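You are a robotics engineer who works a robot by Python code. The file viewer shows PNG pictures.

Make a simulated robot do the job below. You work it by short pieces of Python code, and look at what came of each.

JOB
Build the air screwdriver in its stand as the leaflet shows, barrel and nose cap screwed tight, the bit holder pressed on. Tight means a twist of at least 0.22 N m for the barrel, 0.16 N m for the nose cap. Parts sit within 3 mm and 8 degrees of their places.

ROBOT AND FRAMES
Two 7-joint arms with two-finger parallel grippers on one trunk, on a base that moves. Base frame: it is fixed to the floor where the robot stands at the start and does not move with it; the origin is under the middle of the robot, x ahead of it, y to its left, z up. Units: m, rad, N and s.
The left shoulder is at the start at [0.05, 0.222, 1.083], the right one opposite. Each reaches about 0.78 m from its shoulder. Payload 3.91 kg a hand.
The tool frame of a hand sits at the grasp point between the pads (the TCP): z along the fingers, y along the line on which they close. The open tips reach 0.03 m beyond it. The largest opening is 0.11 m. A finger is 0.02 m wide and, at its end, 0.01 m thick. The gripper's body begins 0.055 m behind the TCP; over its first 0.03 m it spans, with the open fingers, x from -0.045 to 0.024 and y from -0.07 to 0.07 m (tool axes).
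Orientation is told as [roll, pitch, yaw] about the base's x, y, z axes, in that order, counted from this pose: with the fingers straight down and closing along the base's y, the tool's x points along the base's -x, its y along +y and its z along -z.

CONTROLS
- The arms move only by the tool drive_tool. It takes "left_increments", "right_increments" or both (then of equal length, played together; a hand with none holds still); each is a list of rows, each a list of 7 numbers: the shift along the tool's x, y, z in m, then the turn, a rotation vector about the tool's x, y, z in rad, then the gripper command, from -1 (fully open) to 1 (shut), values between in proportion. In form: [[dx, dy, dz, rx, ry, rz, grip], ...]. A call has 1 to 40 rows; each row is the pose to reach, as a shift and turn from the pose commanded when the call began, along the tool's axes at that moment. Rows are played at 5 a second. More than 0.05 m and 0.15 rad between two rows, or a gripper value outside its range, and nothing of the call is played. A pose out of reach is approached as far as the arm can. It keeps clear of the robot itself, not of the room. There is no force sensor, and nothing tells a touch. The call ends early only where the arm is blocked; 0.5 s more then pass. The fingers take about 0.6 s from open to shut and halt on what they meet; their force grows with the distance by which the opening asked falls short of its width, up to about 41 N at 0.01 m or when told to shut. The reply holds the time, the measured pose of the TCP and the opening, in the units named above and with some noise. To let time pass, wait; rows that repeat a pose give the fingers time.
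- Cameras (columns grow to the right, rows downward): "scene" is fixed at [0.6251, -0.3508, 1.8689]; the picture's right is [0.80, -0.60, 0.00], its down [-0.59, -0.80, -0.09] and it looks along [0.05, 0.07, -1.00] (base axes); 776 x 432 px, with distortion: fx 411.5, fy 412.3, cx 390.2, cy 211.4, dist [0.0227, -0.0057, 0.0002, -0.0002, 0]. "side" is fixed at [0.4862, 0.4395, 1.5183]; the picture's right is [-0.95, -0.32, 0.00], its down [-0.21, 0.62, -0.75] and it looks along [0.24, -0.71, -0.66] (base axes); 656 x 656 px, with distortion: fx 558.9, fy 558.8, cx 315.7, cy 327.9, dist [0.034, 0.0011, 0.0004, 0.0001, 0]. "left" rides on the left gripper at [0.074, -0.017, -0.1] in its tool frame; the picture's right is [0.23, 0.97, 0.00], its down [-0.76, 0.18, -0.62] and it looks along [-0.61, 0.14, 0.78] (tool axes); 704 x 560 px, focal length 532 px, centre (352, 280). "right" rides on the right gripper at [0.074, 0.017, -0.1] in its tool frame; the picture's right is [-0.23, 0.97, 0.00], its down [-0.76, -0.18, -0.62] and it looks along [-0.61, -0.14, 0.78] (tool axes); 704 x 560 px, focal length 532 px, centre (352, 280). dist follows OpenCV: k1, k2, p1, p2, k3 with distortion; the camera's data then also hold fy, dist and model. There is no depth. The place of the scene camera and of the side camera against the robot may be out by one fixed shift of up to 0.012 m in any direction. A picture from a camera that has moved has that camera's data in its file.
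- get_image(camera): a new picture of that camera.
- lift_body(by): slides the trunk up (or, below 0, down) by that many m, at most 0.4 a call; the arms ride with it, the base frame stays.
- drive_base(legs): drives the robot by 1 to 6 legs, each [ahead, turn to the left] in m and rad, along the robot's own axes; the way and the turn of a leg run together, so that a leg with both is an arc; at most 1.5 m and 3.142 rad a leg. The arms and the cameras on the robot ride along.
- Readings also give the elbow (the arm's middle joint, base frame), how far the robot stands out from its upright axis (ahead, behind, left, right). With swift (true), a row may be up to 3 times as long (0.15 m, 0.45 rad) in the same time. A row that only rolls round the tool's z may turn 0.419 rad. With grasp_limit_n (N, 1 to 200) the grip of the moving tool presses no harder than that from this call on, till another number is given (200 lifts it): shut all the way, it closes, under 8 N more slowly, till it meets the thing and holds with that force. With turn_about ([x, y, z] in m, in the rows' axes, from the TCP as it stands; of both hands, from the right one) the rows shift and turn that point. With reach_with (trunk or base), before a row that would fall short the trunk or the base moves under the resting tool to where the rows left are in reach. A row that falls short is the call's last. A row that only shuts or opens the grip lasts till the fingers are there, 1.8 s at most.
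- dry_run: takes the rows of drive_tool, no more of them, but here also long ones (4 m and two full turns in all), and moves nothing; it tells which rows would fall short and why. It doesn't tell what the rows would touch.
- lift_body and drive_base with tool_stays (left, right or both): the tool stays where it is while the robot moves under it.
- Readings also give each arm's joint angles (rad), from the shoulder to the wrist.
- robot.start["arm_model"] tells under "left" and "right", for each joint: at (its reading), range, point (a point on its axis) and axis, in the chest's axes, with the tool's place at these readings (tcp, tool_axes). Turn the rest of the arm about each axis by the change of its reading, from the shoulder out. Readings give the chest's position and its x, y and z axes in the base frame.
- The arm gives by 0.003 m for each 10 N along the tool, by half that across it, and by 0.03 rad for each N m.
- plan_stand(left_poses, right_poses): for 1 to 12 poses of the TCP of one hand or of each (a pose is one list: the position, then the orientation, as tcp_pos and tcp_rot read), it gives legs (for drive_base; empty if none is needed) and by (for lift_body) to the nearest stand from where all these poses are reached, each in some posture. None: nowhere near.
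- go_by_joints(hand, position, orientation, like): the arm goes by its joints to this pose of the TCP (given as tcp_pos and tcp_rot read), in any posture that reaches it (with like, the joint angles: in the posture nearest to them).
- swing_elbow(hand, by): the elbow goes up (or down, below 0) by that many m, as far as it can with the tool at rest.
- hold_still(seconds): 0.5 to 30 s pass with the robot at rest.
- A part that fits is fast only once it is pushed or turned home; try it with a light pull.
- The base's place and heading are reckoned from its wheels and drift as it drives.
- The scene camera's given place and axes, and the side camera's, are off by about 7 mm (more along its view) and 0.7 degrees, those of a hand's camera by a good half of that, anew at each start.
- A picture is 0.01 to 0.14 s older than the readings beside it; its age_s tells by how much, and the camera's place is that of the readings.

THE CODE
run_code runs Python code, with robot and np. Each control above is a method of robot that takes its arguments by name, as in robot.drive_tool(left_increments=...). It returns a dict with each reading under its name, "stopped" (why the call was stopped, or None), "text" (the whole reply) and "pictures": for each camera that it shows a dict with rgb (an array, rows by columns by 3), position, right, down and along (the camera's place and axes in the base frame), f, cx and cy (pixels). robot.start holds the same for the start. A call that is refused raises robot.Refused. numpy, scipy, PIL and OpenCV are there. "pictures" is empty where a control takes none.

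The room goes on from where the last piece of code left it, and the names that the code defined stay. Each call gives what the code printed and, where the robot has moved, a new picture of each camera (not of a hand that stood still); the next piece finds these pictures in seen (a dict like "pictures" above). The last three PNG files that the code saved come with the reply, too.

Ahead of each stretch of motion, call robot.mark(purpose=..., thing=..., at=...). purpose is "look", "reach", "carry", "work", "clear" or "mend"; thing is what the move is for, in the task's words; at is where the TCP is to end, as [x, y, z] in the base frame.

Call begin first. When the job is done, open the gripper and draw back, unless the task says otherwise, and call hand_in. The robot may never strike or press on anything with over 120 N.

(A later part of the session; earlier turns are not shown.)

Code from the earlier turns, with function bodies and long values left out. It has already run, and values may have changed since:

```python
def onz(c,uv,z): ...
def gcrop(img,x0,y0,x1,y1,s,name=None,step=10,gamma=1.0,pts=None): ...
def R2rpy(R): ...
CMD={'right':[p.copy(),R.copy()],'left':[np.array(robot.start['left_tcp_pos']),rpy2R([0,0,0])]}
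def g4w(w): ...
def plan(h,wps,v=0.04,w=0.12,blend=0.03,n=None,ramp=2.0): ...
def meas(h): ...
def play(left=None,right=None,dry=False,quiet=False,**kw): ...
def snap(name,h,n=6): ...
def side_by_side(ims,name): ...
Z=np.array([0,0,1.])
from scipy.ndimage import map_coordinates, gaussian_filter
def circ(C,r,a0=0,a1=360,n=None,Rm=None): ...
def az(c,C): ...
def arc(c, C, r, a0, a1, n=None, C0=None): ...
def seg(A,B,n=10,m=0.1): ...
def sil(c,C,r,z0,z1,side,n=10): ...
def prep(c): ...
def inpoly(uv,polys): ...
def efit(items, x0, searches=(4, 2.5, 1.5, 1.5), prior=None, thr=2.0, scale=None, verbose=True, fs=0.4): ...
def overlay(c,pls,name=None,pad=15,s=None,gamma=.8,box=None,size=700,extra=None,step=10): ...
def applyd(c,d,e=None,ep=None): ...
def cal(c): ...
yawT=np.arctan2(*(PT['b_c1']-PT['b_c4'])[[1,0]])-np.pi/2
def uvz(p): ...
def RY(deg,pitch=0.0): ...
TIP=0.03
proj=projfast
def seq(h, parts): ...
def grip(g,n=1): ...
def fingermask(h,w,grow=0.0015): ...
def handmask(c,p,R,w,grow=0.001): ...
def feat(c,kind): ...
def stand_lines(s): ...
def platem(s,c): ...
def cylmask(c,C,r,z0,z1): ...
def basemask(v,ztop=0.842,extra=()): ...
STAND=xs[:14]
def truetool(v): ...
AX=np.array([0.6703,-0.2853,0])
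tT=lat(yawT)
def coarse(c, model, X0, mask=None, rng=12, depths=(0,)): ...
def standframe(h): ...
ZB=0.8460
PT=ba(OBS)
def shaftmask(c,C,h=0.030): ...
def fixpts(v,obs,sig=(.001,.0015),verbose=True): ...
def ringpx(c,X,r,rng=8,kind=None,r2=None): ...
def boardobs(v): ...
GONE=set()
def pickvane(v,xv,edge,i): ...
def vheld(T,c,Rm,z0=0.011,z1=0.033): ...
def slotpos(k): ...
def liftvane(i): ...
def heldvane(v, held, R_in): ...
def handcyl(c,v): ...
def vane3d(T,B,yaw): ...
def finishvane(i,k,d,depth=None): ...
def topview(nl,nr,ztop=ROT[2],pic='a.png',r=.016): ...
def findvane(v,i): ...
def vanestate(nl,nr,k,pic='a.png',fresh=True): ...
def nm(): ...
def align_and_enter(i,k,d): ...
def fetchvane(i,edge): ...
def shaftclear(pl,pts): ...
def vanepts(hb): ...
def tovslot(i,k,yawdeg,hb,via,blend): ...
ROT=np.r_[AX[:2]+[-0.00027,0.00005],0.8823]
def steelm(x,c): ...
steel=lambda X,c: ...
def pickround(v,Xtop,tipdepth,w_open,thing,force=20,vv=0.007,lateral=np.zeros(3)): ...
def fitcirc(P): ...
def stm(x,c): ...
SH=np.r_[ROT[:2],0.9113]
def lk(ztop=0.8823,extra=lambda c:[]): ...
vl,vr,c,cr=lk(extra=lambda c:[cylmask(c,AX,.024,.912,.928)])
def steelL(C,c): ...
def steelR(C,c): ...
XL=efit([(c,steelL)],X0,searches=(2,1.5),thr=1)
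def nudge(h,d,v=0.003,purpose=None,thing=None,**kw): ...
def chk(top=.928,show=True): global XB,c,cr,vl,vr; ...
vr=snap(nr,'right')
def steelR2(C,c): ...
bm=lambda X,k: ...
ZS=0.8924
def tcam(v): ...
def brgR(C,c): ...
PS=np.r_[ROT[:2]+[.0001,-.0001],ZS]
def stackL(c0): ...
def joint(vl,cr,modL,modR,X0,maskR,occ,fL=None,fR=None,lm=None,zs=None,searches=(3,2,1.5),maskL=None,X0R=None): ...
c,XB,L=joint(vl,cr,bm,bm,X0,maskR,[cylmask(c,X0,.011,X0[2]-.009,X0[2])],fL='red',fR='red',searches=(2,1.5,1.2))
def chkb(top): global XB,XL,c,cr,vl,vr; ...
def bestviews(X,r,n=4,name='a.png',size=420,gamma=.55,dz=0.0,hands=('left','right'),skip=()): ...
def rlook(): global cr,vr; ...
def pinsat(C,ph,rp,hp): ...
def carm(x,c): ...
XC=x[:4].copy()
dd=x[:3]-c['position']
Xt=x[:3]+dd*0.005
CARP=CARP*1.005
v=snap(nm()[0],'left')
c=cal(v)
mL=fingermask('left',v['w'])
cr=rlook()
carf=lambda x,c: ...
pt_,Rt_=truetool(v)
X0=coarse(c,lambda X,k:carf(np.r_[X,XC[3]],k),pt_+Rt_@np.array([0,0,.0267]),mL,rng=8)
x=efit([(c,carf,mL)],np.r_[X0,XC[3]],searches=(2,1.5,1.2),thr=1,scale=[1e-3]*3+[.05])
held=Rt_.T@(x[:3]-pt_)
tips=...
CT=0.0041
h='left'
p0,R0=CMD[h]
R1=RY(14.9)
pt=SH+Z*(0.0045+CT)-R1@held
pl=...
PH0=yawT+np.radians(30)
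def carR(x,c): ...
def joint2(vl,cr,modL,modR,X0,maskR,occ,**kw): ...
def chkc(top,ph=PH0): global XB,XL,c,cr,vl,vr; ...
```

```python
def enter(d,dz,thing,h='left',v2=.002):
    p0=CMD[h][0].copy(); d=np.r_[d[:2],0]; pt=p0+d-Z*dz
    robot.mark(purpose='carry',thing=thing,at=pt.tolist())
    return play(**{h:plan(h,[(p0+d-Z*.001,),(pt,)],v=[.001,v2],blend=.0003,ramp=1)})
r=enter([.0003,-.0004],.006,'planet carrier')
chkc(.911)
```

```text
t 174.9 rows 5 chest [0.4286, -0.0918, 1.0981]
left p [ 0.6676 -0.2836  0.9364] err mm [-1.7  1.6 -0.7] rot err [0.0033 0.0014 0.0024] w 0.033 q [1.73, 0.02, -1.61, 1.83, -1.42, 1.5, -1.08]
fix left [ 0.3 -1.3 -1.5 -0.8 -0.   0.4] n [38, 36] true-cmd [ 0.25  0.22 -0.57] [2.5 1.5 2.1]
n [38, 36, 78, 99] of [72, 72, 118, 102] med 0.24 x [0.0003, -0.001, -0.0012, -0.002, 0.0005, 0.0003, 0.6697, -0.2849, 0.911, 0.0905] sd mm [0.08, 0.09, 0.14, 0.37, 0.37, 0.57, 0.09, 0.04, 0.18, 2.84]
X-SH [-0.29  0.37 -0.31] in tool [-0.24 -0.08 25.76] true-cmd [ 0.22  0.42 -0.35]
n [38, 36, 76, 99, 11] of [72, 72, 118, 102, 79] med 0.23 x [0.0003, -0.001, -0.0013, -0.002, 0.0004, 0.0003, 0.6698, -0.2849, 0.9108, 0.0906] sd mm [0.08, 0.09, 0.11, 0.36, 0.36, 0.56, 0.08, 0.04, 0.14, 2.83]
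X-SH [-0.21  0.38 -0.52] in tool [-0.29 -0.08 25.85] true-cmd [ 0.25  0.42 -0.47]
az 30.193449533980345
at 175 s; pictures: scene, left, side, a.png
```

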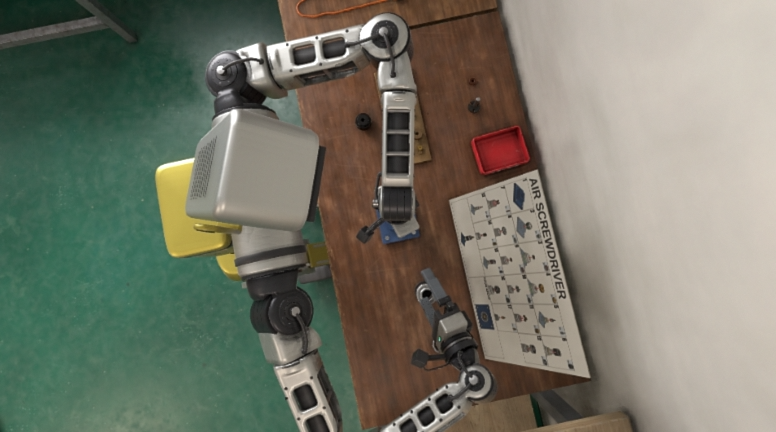

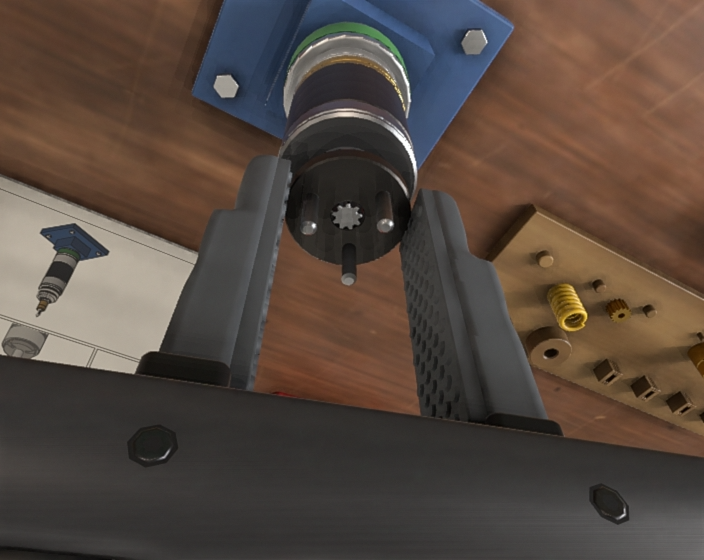

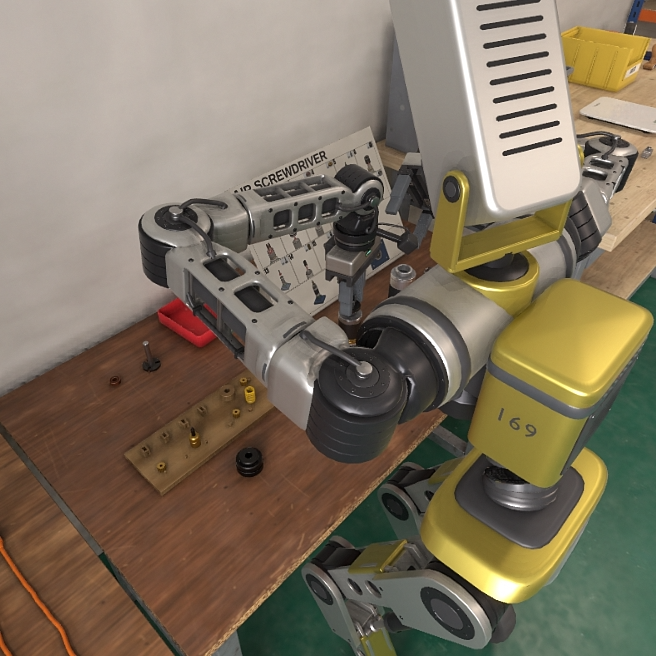

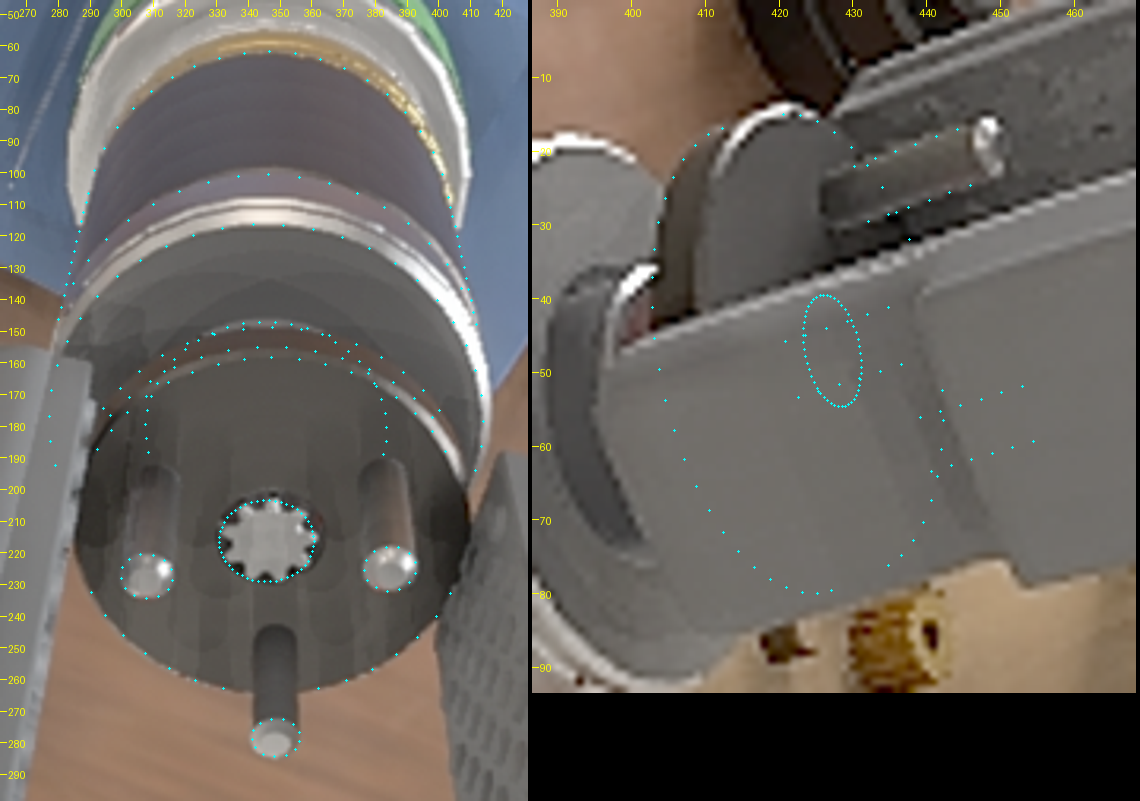

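```python
h='left'; p0=CMD[h][0].copy(); pt=p0+np.array([.0003,-.0005,-.0096])
robot.mark(purpose='carry',thing='planet carrier',at=pt.tolist())
r=play(left=plan(h,[(pt,)],v=.003,ramp=1.5))
chkc(.902)
```

```text
t 176.0 rows 5 chest [0.4285, -0.0918, 1.0981]
left p [ 0.6682 -0.2848  0.9275] err mm [-1.4  0.9 -0. ] rot err [0.0013 0.0018 0.0024] w 0.033 q [1.72, 0.02, -1.62, 1.83, -1.44, 1.49, -1.08]
fix left [ 0.4 -0.4  0.3 -0.2 -0.1 -0.6] n [38, 36] true-cmd [0.42 0.14 0.26] [1.5 1.2 3.1]
n [38, 36, 70, 99] of [72, 72, 118, 102] med 0.23 x [0.0004, -0.0002, 0.0006, -0.0012, 0.0003, -0.0006, 0.6702, -0.2855, 0.9022, 0.0896] sd mm [0.08, 0.09, 0.13, 0.37, 0.36, 0.61, 0.09, 0.04, 0.18, 2.9]
X-SH [ 0.18 -0.25 -9.11] in tool [-0.26 -0.07 25.81] true-cmd [0.36 0.31 0.5 ]
n [38, 36, 69, 99, 11] of [72, 72, 118, 102, 79] med 0.22 x [0.0004, -0.0002, 0.0005, -0.0012, 0.0003, -0.0006, 0.6703, -0.2855, 0.9021, 0.0906] sd mm [0.08, 0.09, 0.11, 0.36, 0.35, 0.61, 0.07, 0.04, 0.14, 2.89]
X-SH [ 0.24 -0.24 -9.23] in tool [-0.29 -0.06 25.85] true-cmd [0.39 0.32 0.42]
az 30.194903266729103
at 176 s; pictures: scene, left, side, a.png
```

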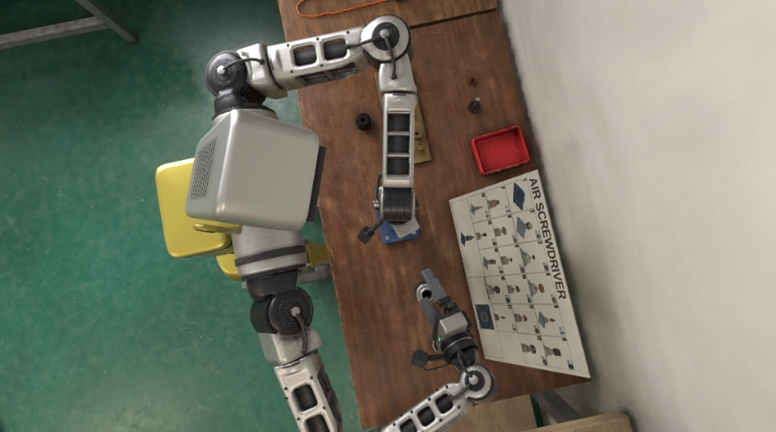

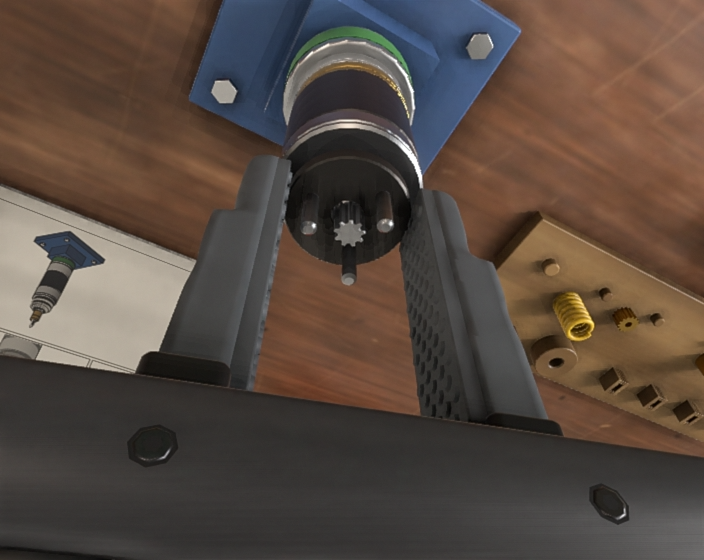

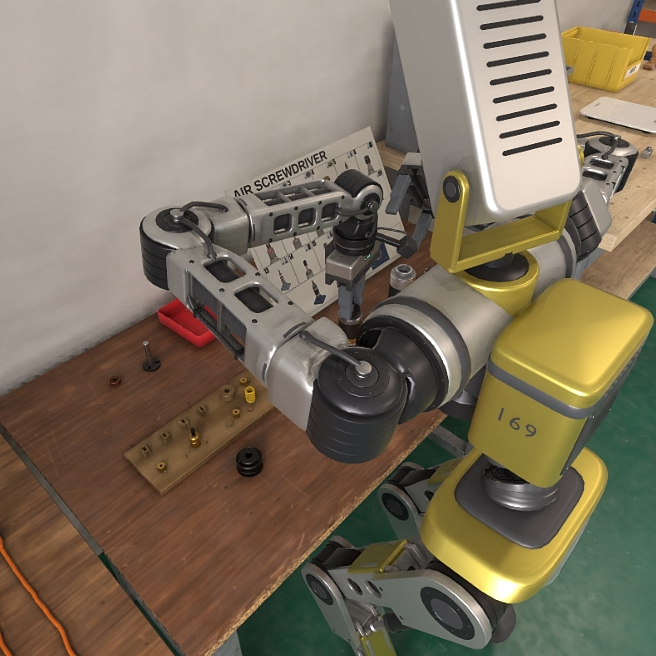

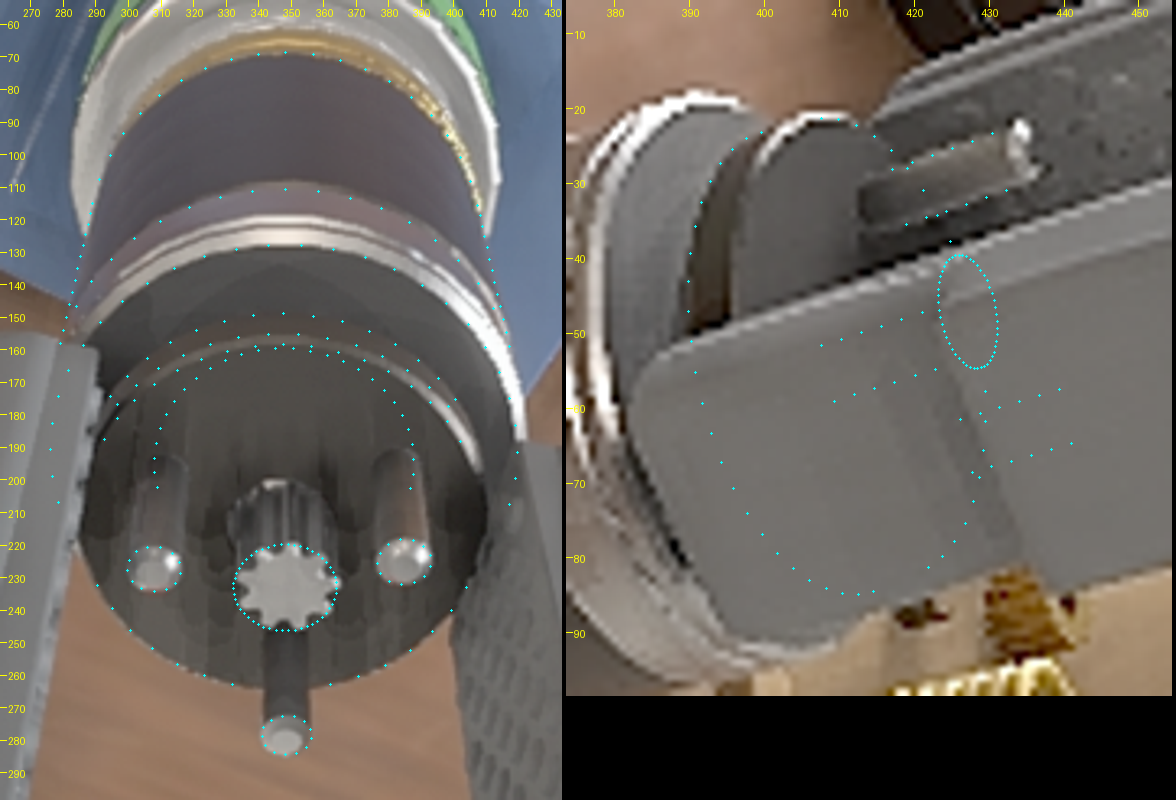

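```python
def leave_and_hover(thing0,thing1,w_rel,lift,ph,R1,w_open,h='left',high=0.075,vv=0.045,pre=None):
    p0=CMD[h][0].copy(); g=g4w(w_open)
    pl=seq(h,[grip(g4w(w_rel),2),dict(wps=[(p0+Z*lift,),(ph+Z*high+(p0-ph)*np.array([.15,.15,0]),R1,g),(ph+Z*0.03,R1,g),(ph,R1,g)],v=[0.02,vv,0.03,0.014],blend=0.02)])
    robot.mark(purpose='clear',thing=thing0,at=(p0+Z*lift).tolist())
    play(**{h:pl[:2]},quiet=True)
    robot.mark(purpose='reach',thing=thing1,at=ph.tolist())
    return play(**{h:pl[2:]})
R1=RY(30); G=np.array(PT['gear1']); ph=G+Z*(0.011+TIP)-R1@np.array([.004,0,0])
r=leave_and_hover('planet carrier','planet gear',0.043,0.04,ph,R1,0.024)
v=snap(nm()[0],'left'); c=cal(v); cr=rlook()
carR2=lambda x,k:carR(x,k)+[circ(P,.002,n=12) for P in pinsat(x,x[3],CARP[3],CARP[4])]
XCAR=efit([(cr,carR2)],np.r_[ROT[:2],0.9016,PH0],searches=(2,1.5),thr=1,prior=lambda x:[(x[:2]-ROT[:2])@tT[:2]/0.0002*0.4],scale=[1e-3]*3+[.05]); print((XCAR[:3]-SH)*1000,np.degrees(XCAR[3]-yawT))
overlay(cr,carR2(XCAR,cr)+[circ(SH,.004)],'a.png',gamma=.7)
U=proj(c,G); gcrop(c['rgb'],U[0]-60,U[1]-60,U[0]+60,U[1]+50,8,'b.png',gamma=.6)
```

```text
t 180.3 rows 16 chest [0.4306, -0.0921, 1.0999]
left p [0.8818 0.0347 0.8202] err mm [-3.  -0.7 -0.6] rot err [ 0.0013 -0.0039 -0.0052] w 0.0236 q [1.51, 1.26, -1.82, 2.09, -1.75, 1.31, -1.78]
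n [112] of [115] med 0.23 x [0.6702, -0.2855, 0.9023, 0.0905] sd mm [0.13, 0.22, 0.16, 4.58]
[ 0.19379544 -0.25077756 -8.99448608] 30.188480833569518
at 180 s; pictures: scene, left, side, a.png, b.png
```

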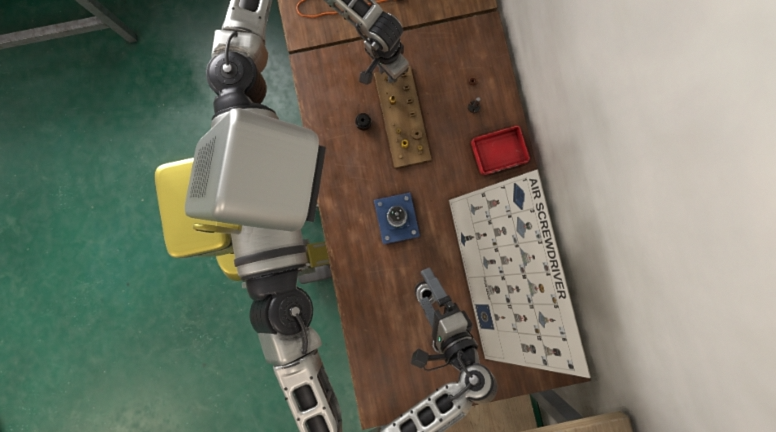

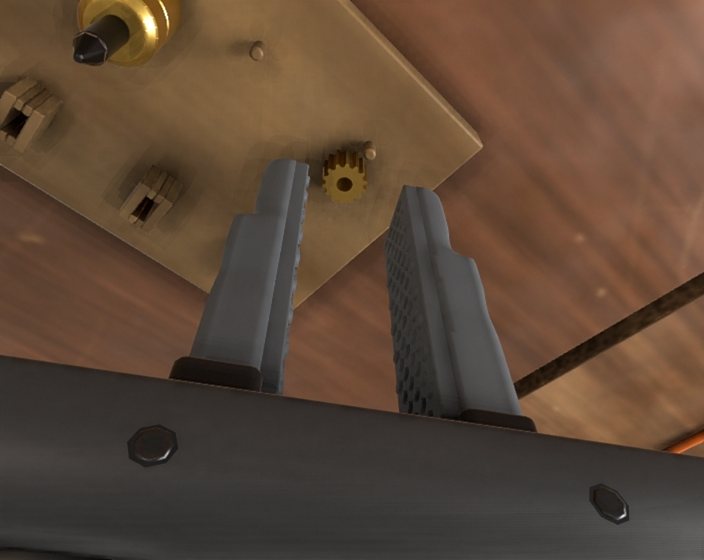

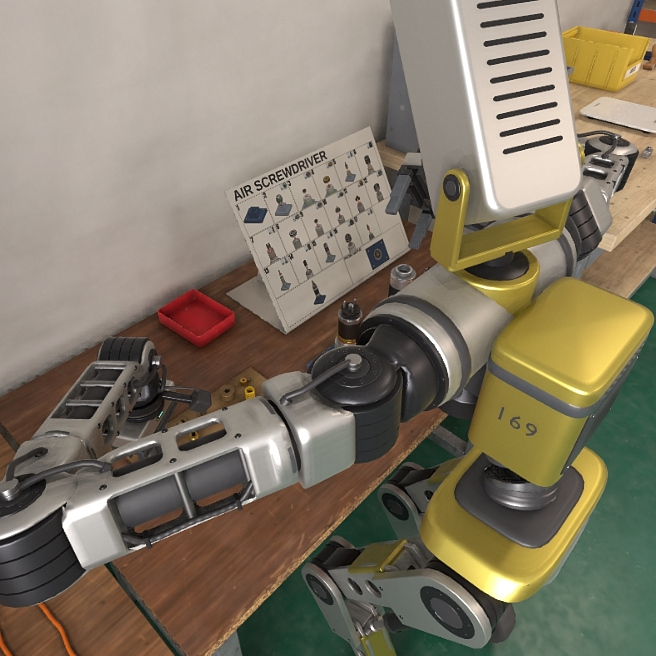

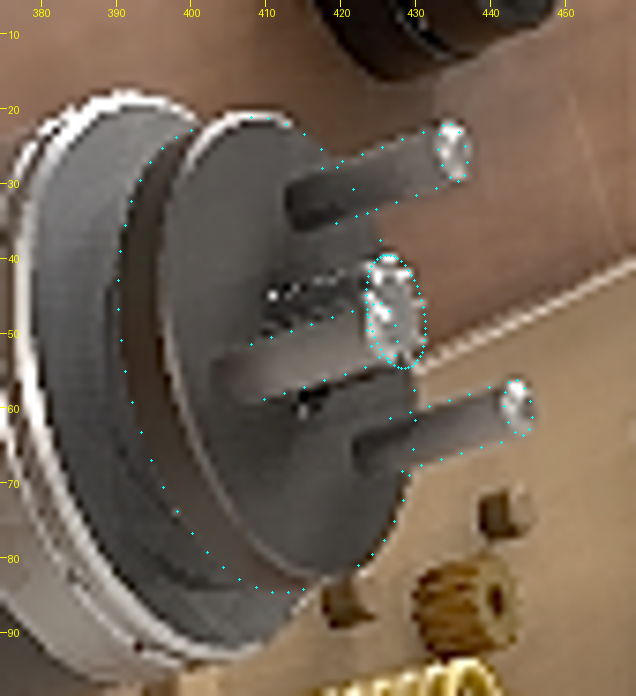

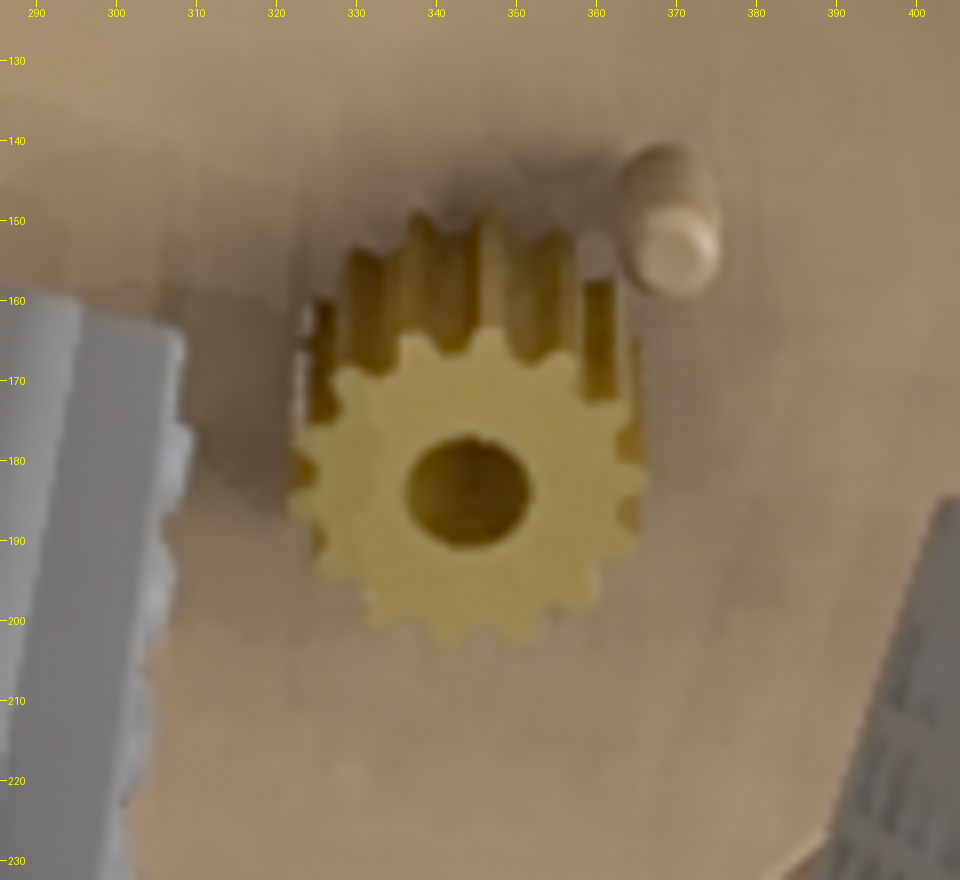

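```python
NT=14
def gearout(x,rr,rt):
    C=np.array(x[:3]); out=[]; p=2*np.pi/NT
    for k in range(NT):
        a=x[3]+k*p
        pts=lambda A,R: C+np.c_[R*np.cos(A),R*np.sin(A),0*np.array(A)]
        out.append(pts(a+np.array([-.06,.06])*p,np.array([rt,rt])))
        out.append(pts(a+np.array([.44,.56])*p,np.array([rr,rr])))
        m=(rr+rt)/2; d=(rt-rr)*.12
        out.append(pts(a+np.array([.225,.275])*p,np.array([m+d,m-d])))
        out.append(pts(a-np.array([.275,.225])*p,np.array([m-d,m+d])))
    return out
def gearm(x,c): return gearout(x,x[4],x[5])+[circ(x[:3],x[6],n=24)]
def gearphase(c,X,mask=None):
    f=feat(c,'brass')['_g'][...,0]; g=prep(c).mean(-1); a=np.linspace(0,2*np.pi,280,endpoint=False)
    U=proj(c,np.array(X[:3])+.0061*np.c_[np.cos(a),np.sin(a),0*a]); b=az(c,X[:3]); near=np.cos(a-np.radians(b))>0.45
    if mask is not None: near&=~inpoly(U,mask)
    s=map_coordinates(g,[U[:,1],U[:,0]],order=1)[near]; s-=s.mean()
    return np.angle((s*np.exp(1j*NT*a[near])).sum())/NT
mL=fingermask('left',v['w'])
u=ringpx(c,G,.0023,rng=10); Xg=onz(c,u,G[2]); print(u,(Xg-G)*1000)
x=efit([(c,gearm)],np.r_[Xg,gearphase(c,Xg),.0056,.0065,.0023],searches=(1.5,1.2,1.2),thr=1,prior=lambda x:[(x[2]-G[2])*1e5],scale=[1e-3]*3+[.1]+[1e-3]*3)
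GEARP=x[4:].copy(); pt_,Rt_=truetool(v); print('tool',Rt_.T@(x[:3]-pt_)*1000,'z cam',pt_[2],'cmd',CMD['left'][0][2],'meas',meas('left')[0][2])
print('peg',Rt_.T@(onz(c,np.array([369.5,154.]),.7745)-x[:3])*1000)
overlay(c,gearm(x,c)+gearout(x-np.r_[0,0,.01,0,0,0,0],x[4],x[5]),'a.png',gamma=.6)
```

```text
[344.02289189 183.97835144] [ 0.45760081 -0.54885798  0.        ]
n [136] of [136] med 0.16 x [0.8812, 0.0346, 0.7798, 0.1788, 0.0055, 0.0065, 0.0022] sd mm [0.02, 0.02, 0.0, 3.78, 0.03, 0.03, 0.03]
tool [ 0.63910177 -1.25210908 40.8086486 ] z cam 0.8206444010299471 cmd 0.8208322349508104 meas 0.8202
peg [8.24973133 5.57967528 5.33253823]
at 180 s; pictures: a.png
```

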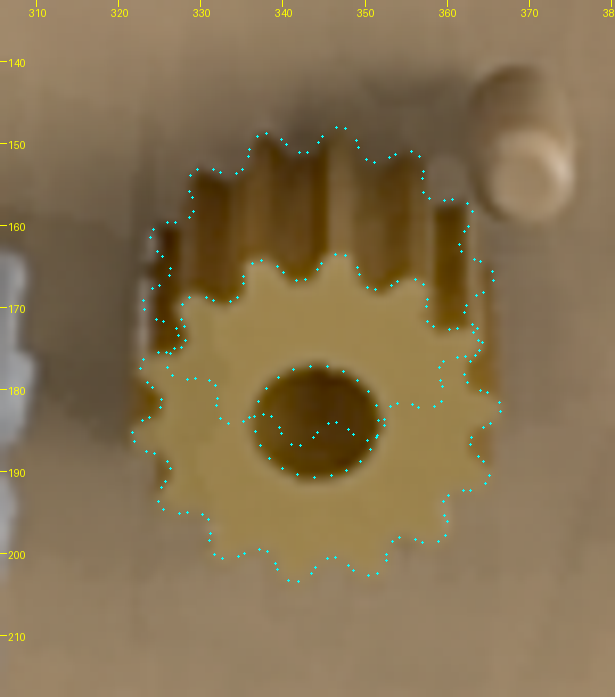

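```python
r=pickround(v,x[:3],0.0050,0.020,'planet gear',force=10,lateral=-R1@np.array([.0037,0,0]))
GONE.add('gear1')
gearf=lambda x,c: gearm(np.r_[x[:4],GEARP],c)
def gearheld(h0):
    global v,c,mL,held,GPH
    v=snap(nm()[0],'left'); c=cal(v); mL=fingermask('left',v['w'],.0005); pt_,Rt_=truetool(v)
    X0=pt_+Rt_@h0; u=ringpx(c,X0,.0022,rng=9); X0=onz(c,u,X0[2])
    x=efit([(c,gearf,mL)],np.r_[X0,gearphase(c,X0,mL)],searches=(1.5,1.2,1.2),thr=1,scale=[1e-3]*3+[.1])
    held=Rt_.T@(x[:3]-pt_); GPH=x[3]-R2rpy(Rt_)[2]; print('held',held*1000,'at prior z',Rt_.T@(X0-pt_)*1000)
    overlay(c,gearf(x,c),'a.png',gamma=.6,pad=30)
gearheld(np.array([.0037,0,.025]))
```

```text
shift [  3.2  -0.9 -15.8]
t 182.5 rows 6 chest [0.4306, -0.0921, 1.0999]
left p [0.8859 0.0359 0.8054] err mm [1.  1.  0.6] rot err [ 0.0019  0.0012 -0.0022] w 0.0117 q [1.48, 1.24, -1.83, 2.05, -1.77, 1.27, -1.78]
n [83] of [136] med 0.17 x [0.8818, 0.0344, 0.7794, 0.1763] sd mm [0.29, 0.1, 0.54, 5.43]
held [ 5.11899341e+00 -2.28395556e-02  2.51513775e+01] at prior z [ 5.19479739e+00 -1.96585583e-02  2.49967086e+01]
at 183 s; pictures: scene, left, side, a.png
```

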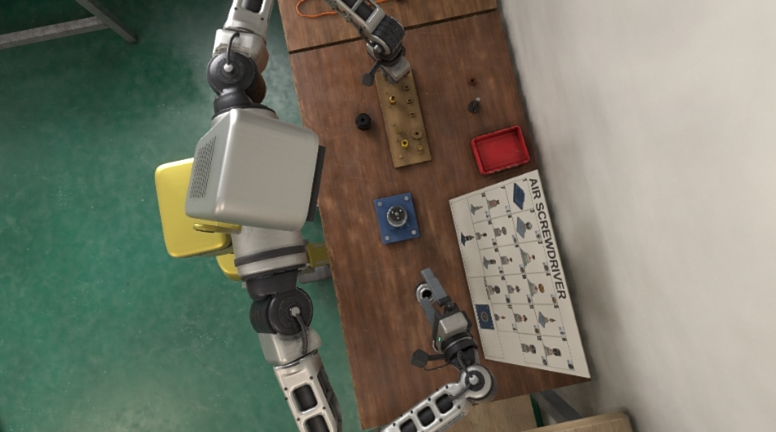

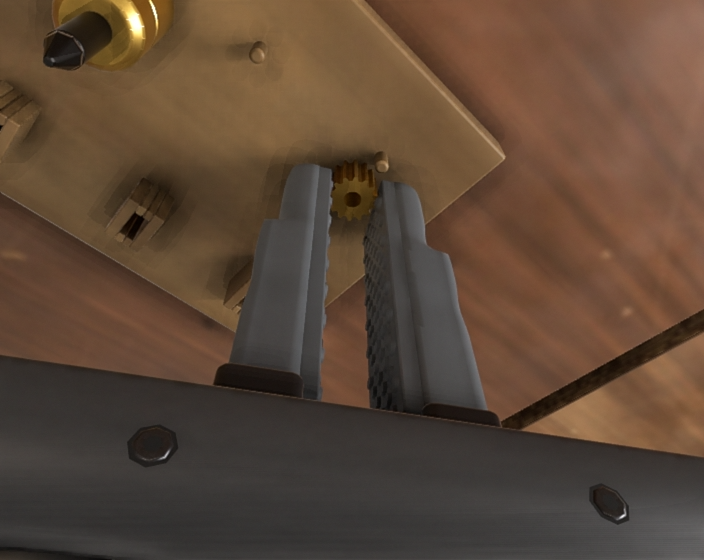

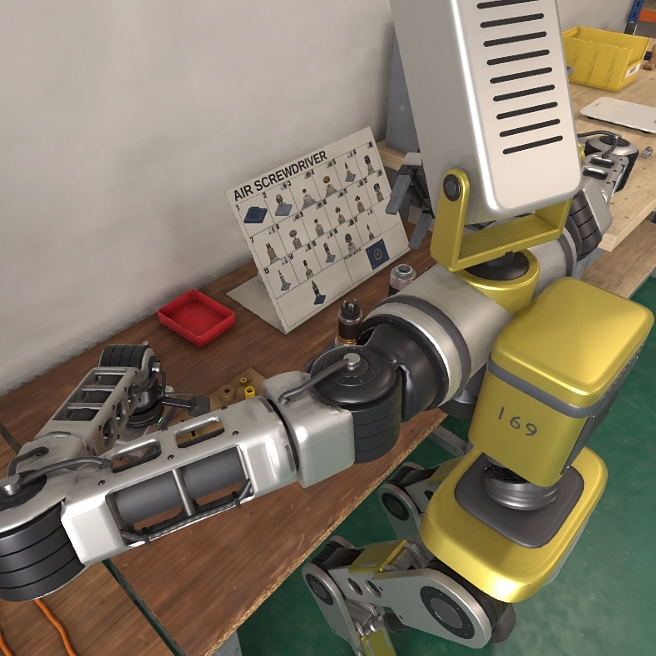

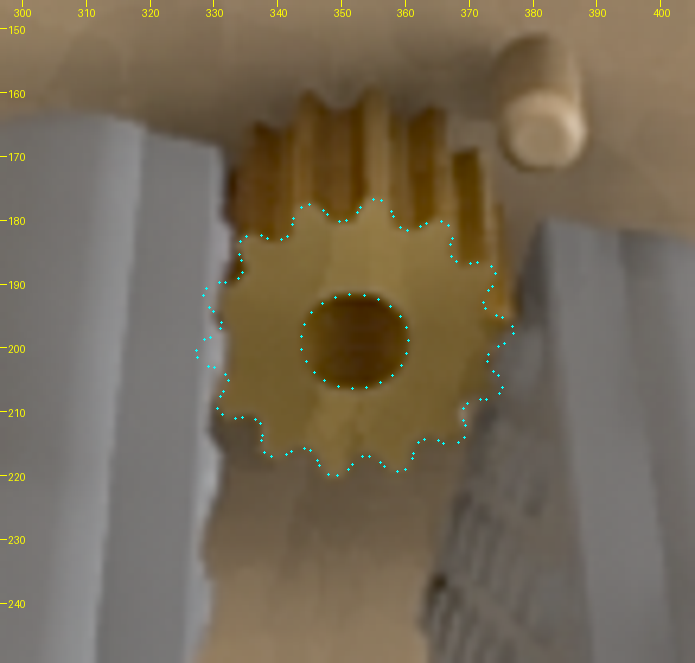

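```python
GT=0.0098
def carry_to(target_top,R1,thing,h='left',lift=0.07,gap_v=0.008):
    standframe(h); p0,R0=CMD[h]; pt=target_top-R1@held
    pl=plan(h,[(p0+Z*lift,),(pt+Z*0.03+(p0-pt)*np.array([.2,.2,0]),R1),(pt+Z*0.012,R1),(pt,R1)],v=[0.025,0.045,0.03,gap_v],blend=0.025)
    robot.mark(purpose='carry',thing=thing,at=pt.tolist())
    return play(**{h:pl})
PINS=pinsat(XCAR,XCAR[3],CARP[3],CARP[4]); PIN=PINS[0]; print([uvz(p) for p in PINS])
r=carry_to(PIN+Z*(.0045+GT),RY(30),'planet gear')
vl,vr,c,cr=lk(ZS,extra=lambda c:[cylmask(c,AX,.019,.897,.917)])
pt_,Rt_=truetool(vl); X0=pt_+Rt_@held; print((X0-PIN)*1000)
side_by_side([overlay(c,[circ(P,.002,n=12) for P in PINS]+[circ(SH,.004),circ(X0,.0022),circ(XCAR[:3],.0163)],gamma=.6,size=800),overlay(cr,[circ(P,.002,n=12) for P in PINS]+[circ(X0,.0022),circ(X0,.0065),circ(X0-Z*GT,.0065)],gamma=.6)],'a.png')
```

```text
[array([0.7373, 0.0299, 0.9162]), array([0.7188, 0.0299, 0.9162]), array([0.7281, 0.0139, 0.9162])]
t 186.2 rows 16 chest [0.4294, -0.0915, 1.0946]
left p [ 0.6829 -0.2847  0.956 ] err mm [-3.  -0.6  0.3] rot err [ 0.0019  0.0012 -0.0022] w 0.0117 q [1.79, 0.05, -1.59, 1.8, -1.36, 1.51, -0.88]
fix left [ 0.4  0.   1.3  0.  -0.2 -0.4] n [26, 29] true-cmd [-0.69 -0.93  0.31] [ 3.6  0.8 -2. ]
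[-0.7091754  -0.82703823 14.61623146]
at 186 s; pictures: scene, left, side, a.png
```

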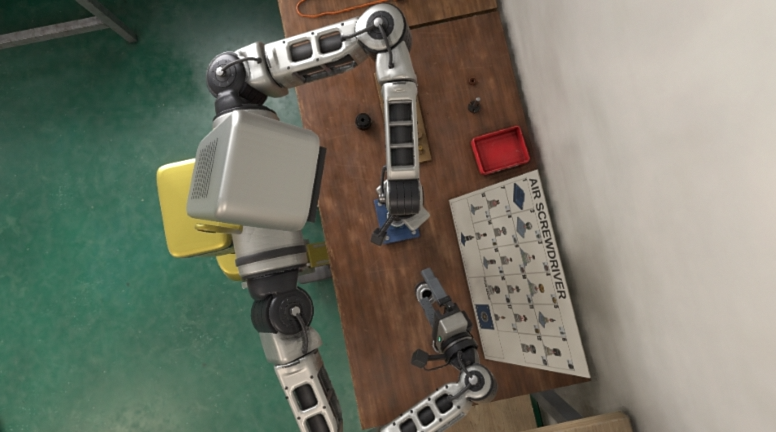

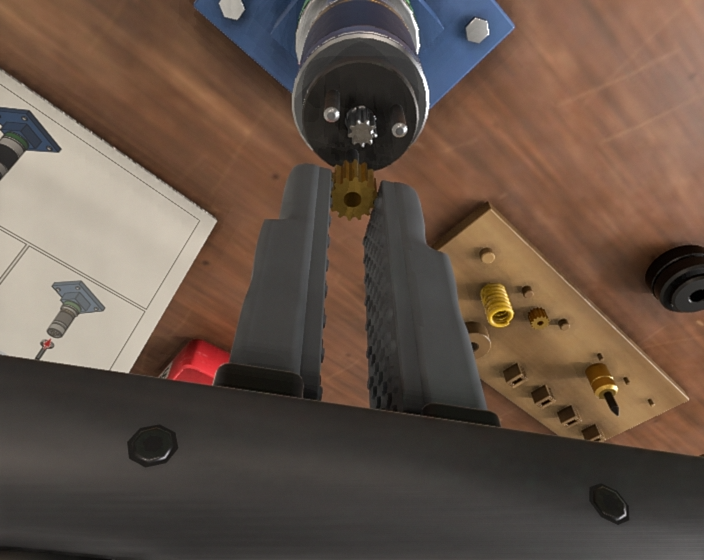

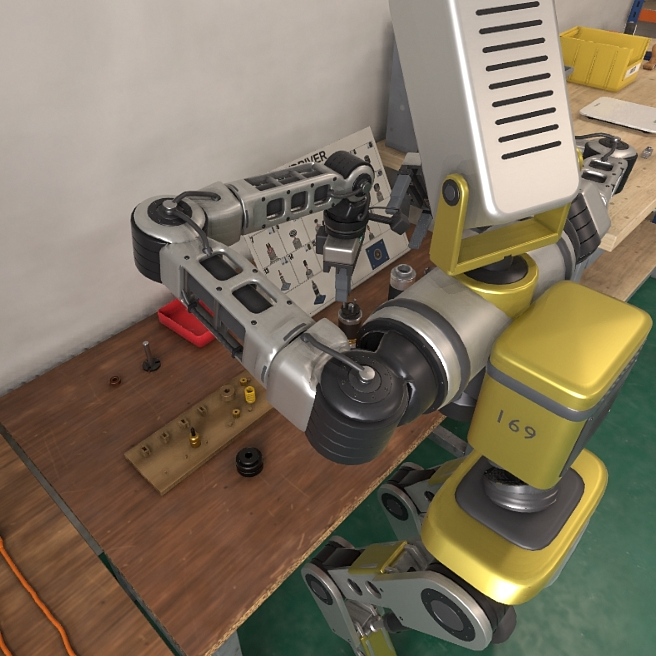

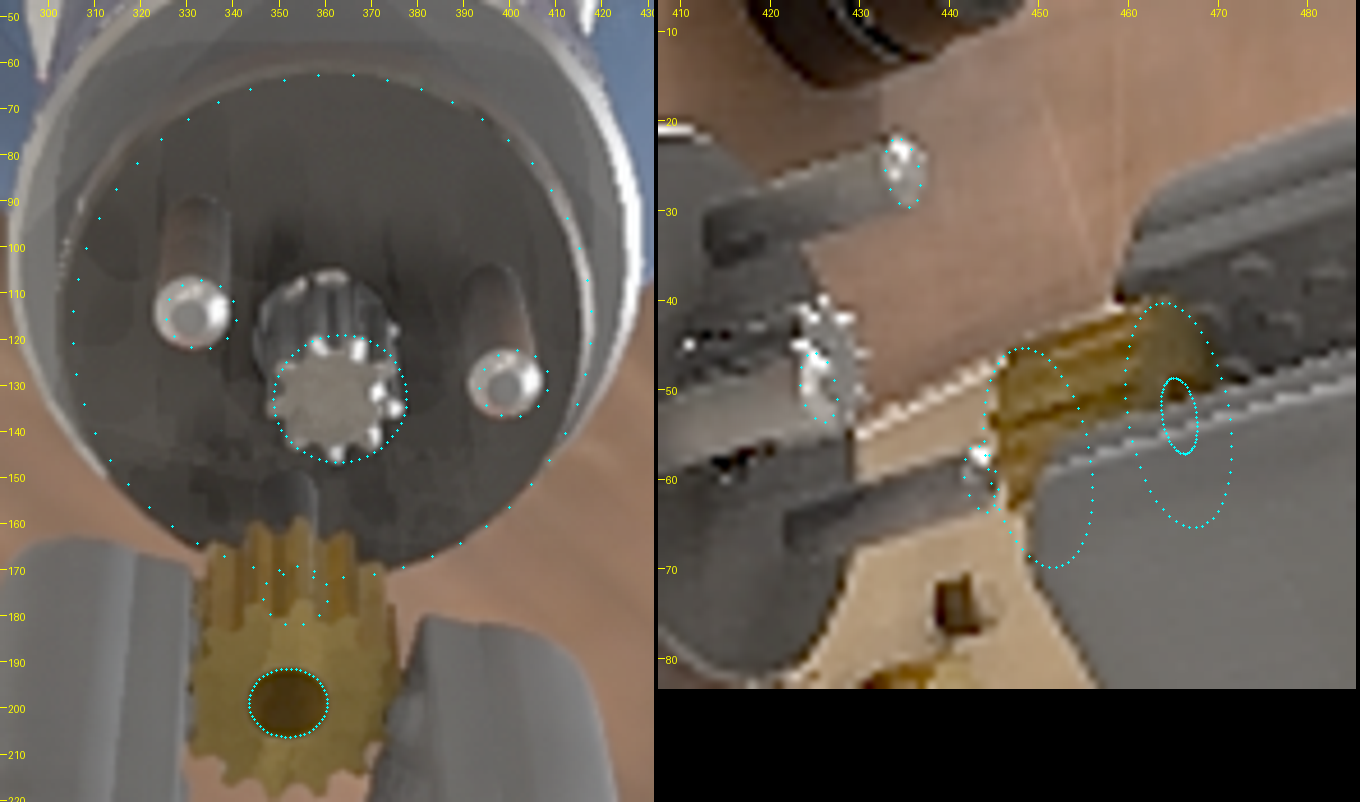

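```python
def carL(x,c,skip=()):
    C=np.array(x[:3]); rt,ro,t,rp,hp,rq=CARP; P=pinsat(C,x[3],rp,hp)
    return [arc(c,C,rt,-75,75),arc(c,C,rt+.0002,105,255)]+[circ(p,rq,n=14) for i,p in enumerate(P) if i not in skip]+[arc(c,p-Z*hp,rq,-70,70,n=7) for i,p in enumerate(P) if i not in skip]
def gearR(x,c):
    C=np.array(x[:3]); return [sil(c,C,.00642,C[2]-GT+.001,C[2]-.001,s,8) for s in(1,-1)]+[arc(c,C,.00615,100,260,n=16),arc(c,C-Z*GT,.0062,-80,80,n=14),circ(C,.0022,n=12)]
DONEG=[]
def gjoint(k,top=None,useR=True,verbose=True):
    global vl,vr,c,cr,XG,XCAR,PINS,held
    vl,vr,c,cr=lk(ZS,extra=lambda c:[cylmask(c,AX,.019,.897,.917)]) if top is None else (vl,vr,cal(vl),cr)
    pt_,Rt_=truetool(vl); X0=pt_+Rt_@held; gph=GPH+R2rpy(Rt_)[2]
    e0=vl['e'].copy(); vl.pop('e'); c0=cal(vl); c0['pos0']=c0['position']; vl['e']=e0; c1=cal(vl)
    gm=lambda cc:[cylmask(cc,X0,.0072,X0[2]-GT-.0005,X0[2]+.0005)]+[cylmask(cc,PINS[i],.007,XCAR[2],XCAR[2]+.0105) for i in DONEG]
    pm=lambda cc:[cylmask(cc,ROT,.0045,.902,.912)]
    m=basemask(vl,0.847,[cylmask(c1,AX,.024,ZB,ZS),cylmask(c1,AX,.019,.897,.917)]+gm(c1)); fm=fingermask('left',vl['w'])
    mk=lambda q:(lambda x: applyd(q,np.zeros(6),x[:6]))
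    L=[arc(c1,PS,.0201,-80,80),arc(c1,np.r_[AX[:2],ZB],.021,-75,75)]+[sil(c1,AX,.021,ZB+.004,ROT[2]-.002,s,12) for s in(1,-1)]
    hm=handmask(cr,pt_,Rt_,vl['w'],grow=.0008)
    pinR=lambda x,cc:carR(x,cc)+[circ(P,.002,n=12) for P in pinsat(x,x[3],CARP[3],CARP[4])]
    it=[(mk(feat(c0,'blue')),lambda x,c:platem(STAND,c),m),(mk(c0),lambda x,c:stand_lines(STAND)[1],m),(mk(c0),lambda x,c:L,fm+gm(c1)),
        (mk(c0),lambda x,c:carL(x[10:14],c),fm+gm(c1)+pm(c1)),(cr,lambda x,c:pinR(x[10:14],c),hm+gm(cr)),(mk(c0),lambda x,c:gearf(x[6:10],c),fingermask('left',vl['w'],.0005))]
    if useR: it.append((feat(cr,'brass'),lambda x,c:gearR(x[6:10],c),hm))
    def prior(x):
        vl['e']=x[:6]; p,R=truetool(vl)
        return np.r_[x[:6]/([.001]*3+[.0015]*3)*0.8,(x[10:12]-ROT[:2])/.0003*.4,(x[12]-.9023)/.0001*.4,(R.T@(x[6:9]-p)-held)[2]/.0006*.4]
    x=efit(it,np.r_[e0,X0,gph,XCAR],prior=prior,searches=(3,2,1.5,1.2),thr=1.0,scale=[1e-3]*9+[.1]+[1e-3]*3+[.05],verbose=False)
    print('n',[int(o[2].sum()) for o in efit.obs])
    vl['e']=x[:6]; c=cal(vl); c['pos0']=c['position']; pt_,Rt_=truetool(vl); XG=x[6:10]; XCAR=x[10:14]; PINS=pinsat(XCAR,XCAR[3],CARP[3],CARP[4])
    print('gear-pin',((XG[:3]-PINS[k])*1000).round(2),'in tool',(Rt_.T@(XG[:3]-pt_)*1000).round(2),'carrier',((XCAR[:3]-SH)*1000).round(2),'az',np.degrees(XCAR[3]-yawT).round(1),'true-cmd',((pt_-vl['cmd'][0])*1000).round(2))
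    side_by_side([overlay(c,carL(XCAR,c)+gearf(XG,c),gamma=.6,size=800),overlay(cr,[circ(P,.002,n=12) for P in PINS]+gearR(XG,cr),gamma=.6)],'a.png')
    return XG[:3]-PINS[k]
d=gjoint(0,top=1,useR=False); d=gjoint(0,top=1)
```

```text
n [26, 29, 61, 79, 103, 86]
gear-pin [-0.29 -0.05 13.53] in tool [ 4.68  0.1  25.95] carrier [ 0.19 -0.35 -8.89] az 30.0 true-cmd [-0.7  -0.37  0.14]
n [26, 29, 61, 79, 103, 84, 13]
gear-pin [-0.93 -0.29 14.89] in tool [ 5.28 -0.06 24.84] carrier [ 0.24 -0.33 -8.89] az 29.9 true-cmd [-0.71 -0.39  0.38]
at 186 s; pictures: a.png
```

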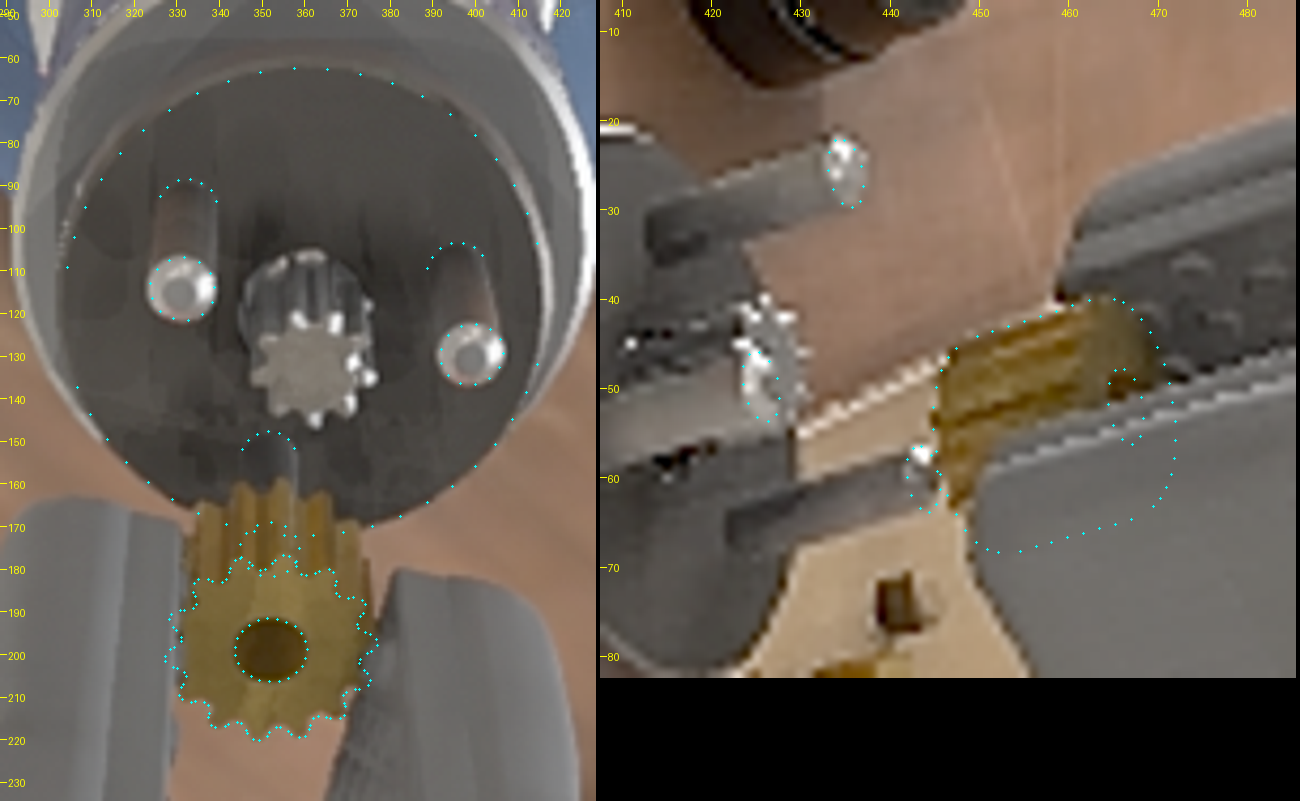

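```python
held=np.array([.00525,0,.0249])
r=nudge('left',[.00095,.0001,-.0035],v=0.002,purpose='carry',thing='planet gear')
d=gjoint(0)
```

```text
t 187.2 rows 3 chest [0.4293, -0.0915, 1.0946]
left p [ 0.6849 -0.2851  0.9519] err mm [-2.  -1.1 -0.3] rot err [ 0.0019  0.0012 -0.0022] w 0.0117 q [1.78, 0.06, -1.6, 1.8, -1.37, 1.51, -0.88]
fix left [ 1.2 -0.2 -0.4 -0.3 -0.2 -0.1] n [25, 28] true-cmd [-0.03 -0.75  0.06] [ 2.6  1.1 -2.4]
n [25, 28, 59, 77, 98, 82, 13]
gear-pin [ 0.75 -0.14 10.91] in tool [ 5.21 -0.05 24.96] carrier [ 0.22 -0.3  -8.96] az 30.0 true-cmd [-0.06 -0.31 -0.05]
at 187 s; pictures: scene, left, side, a.png
```

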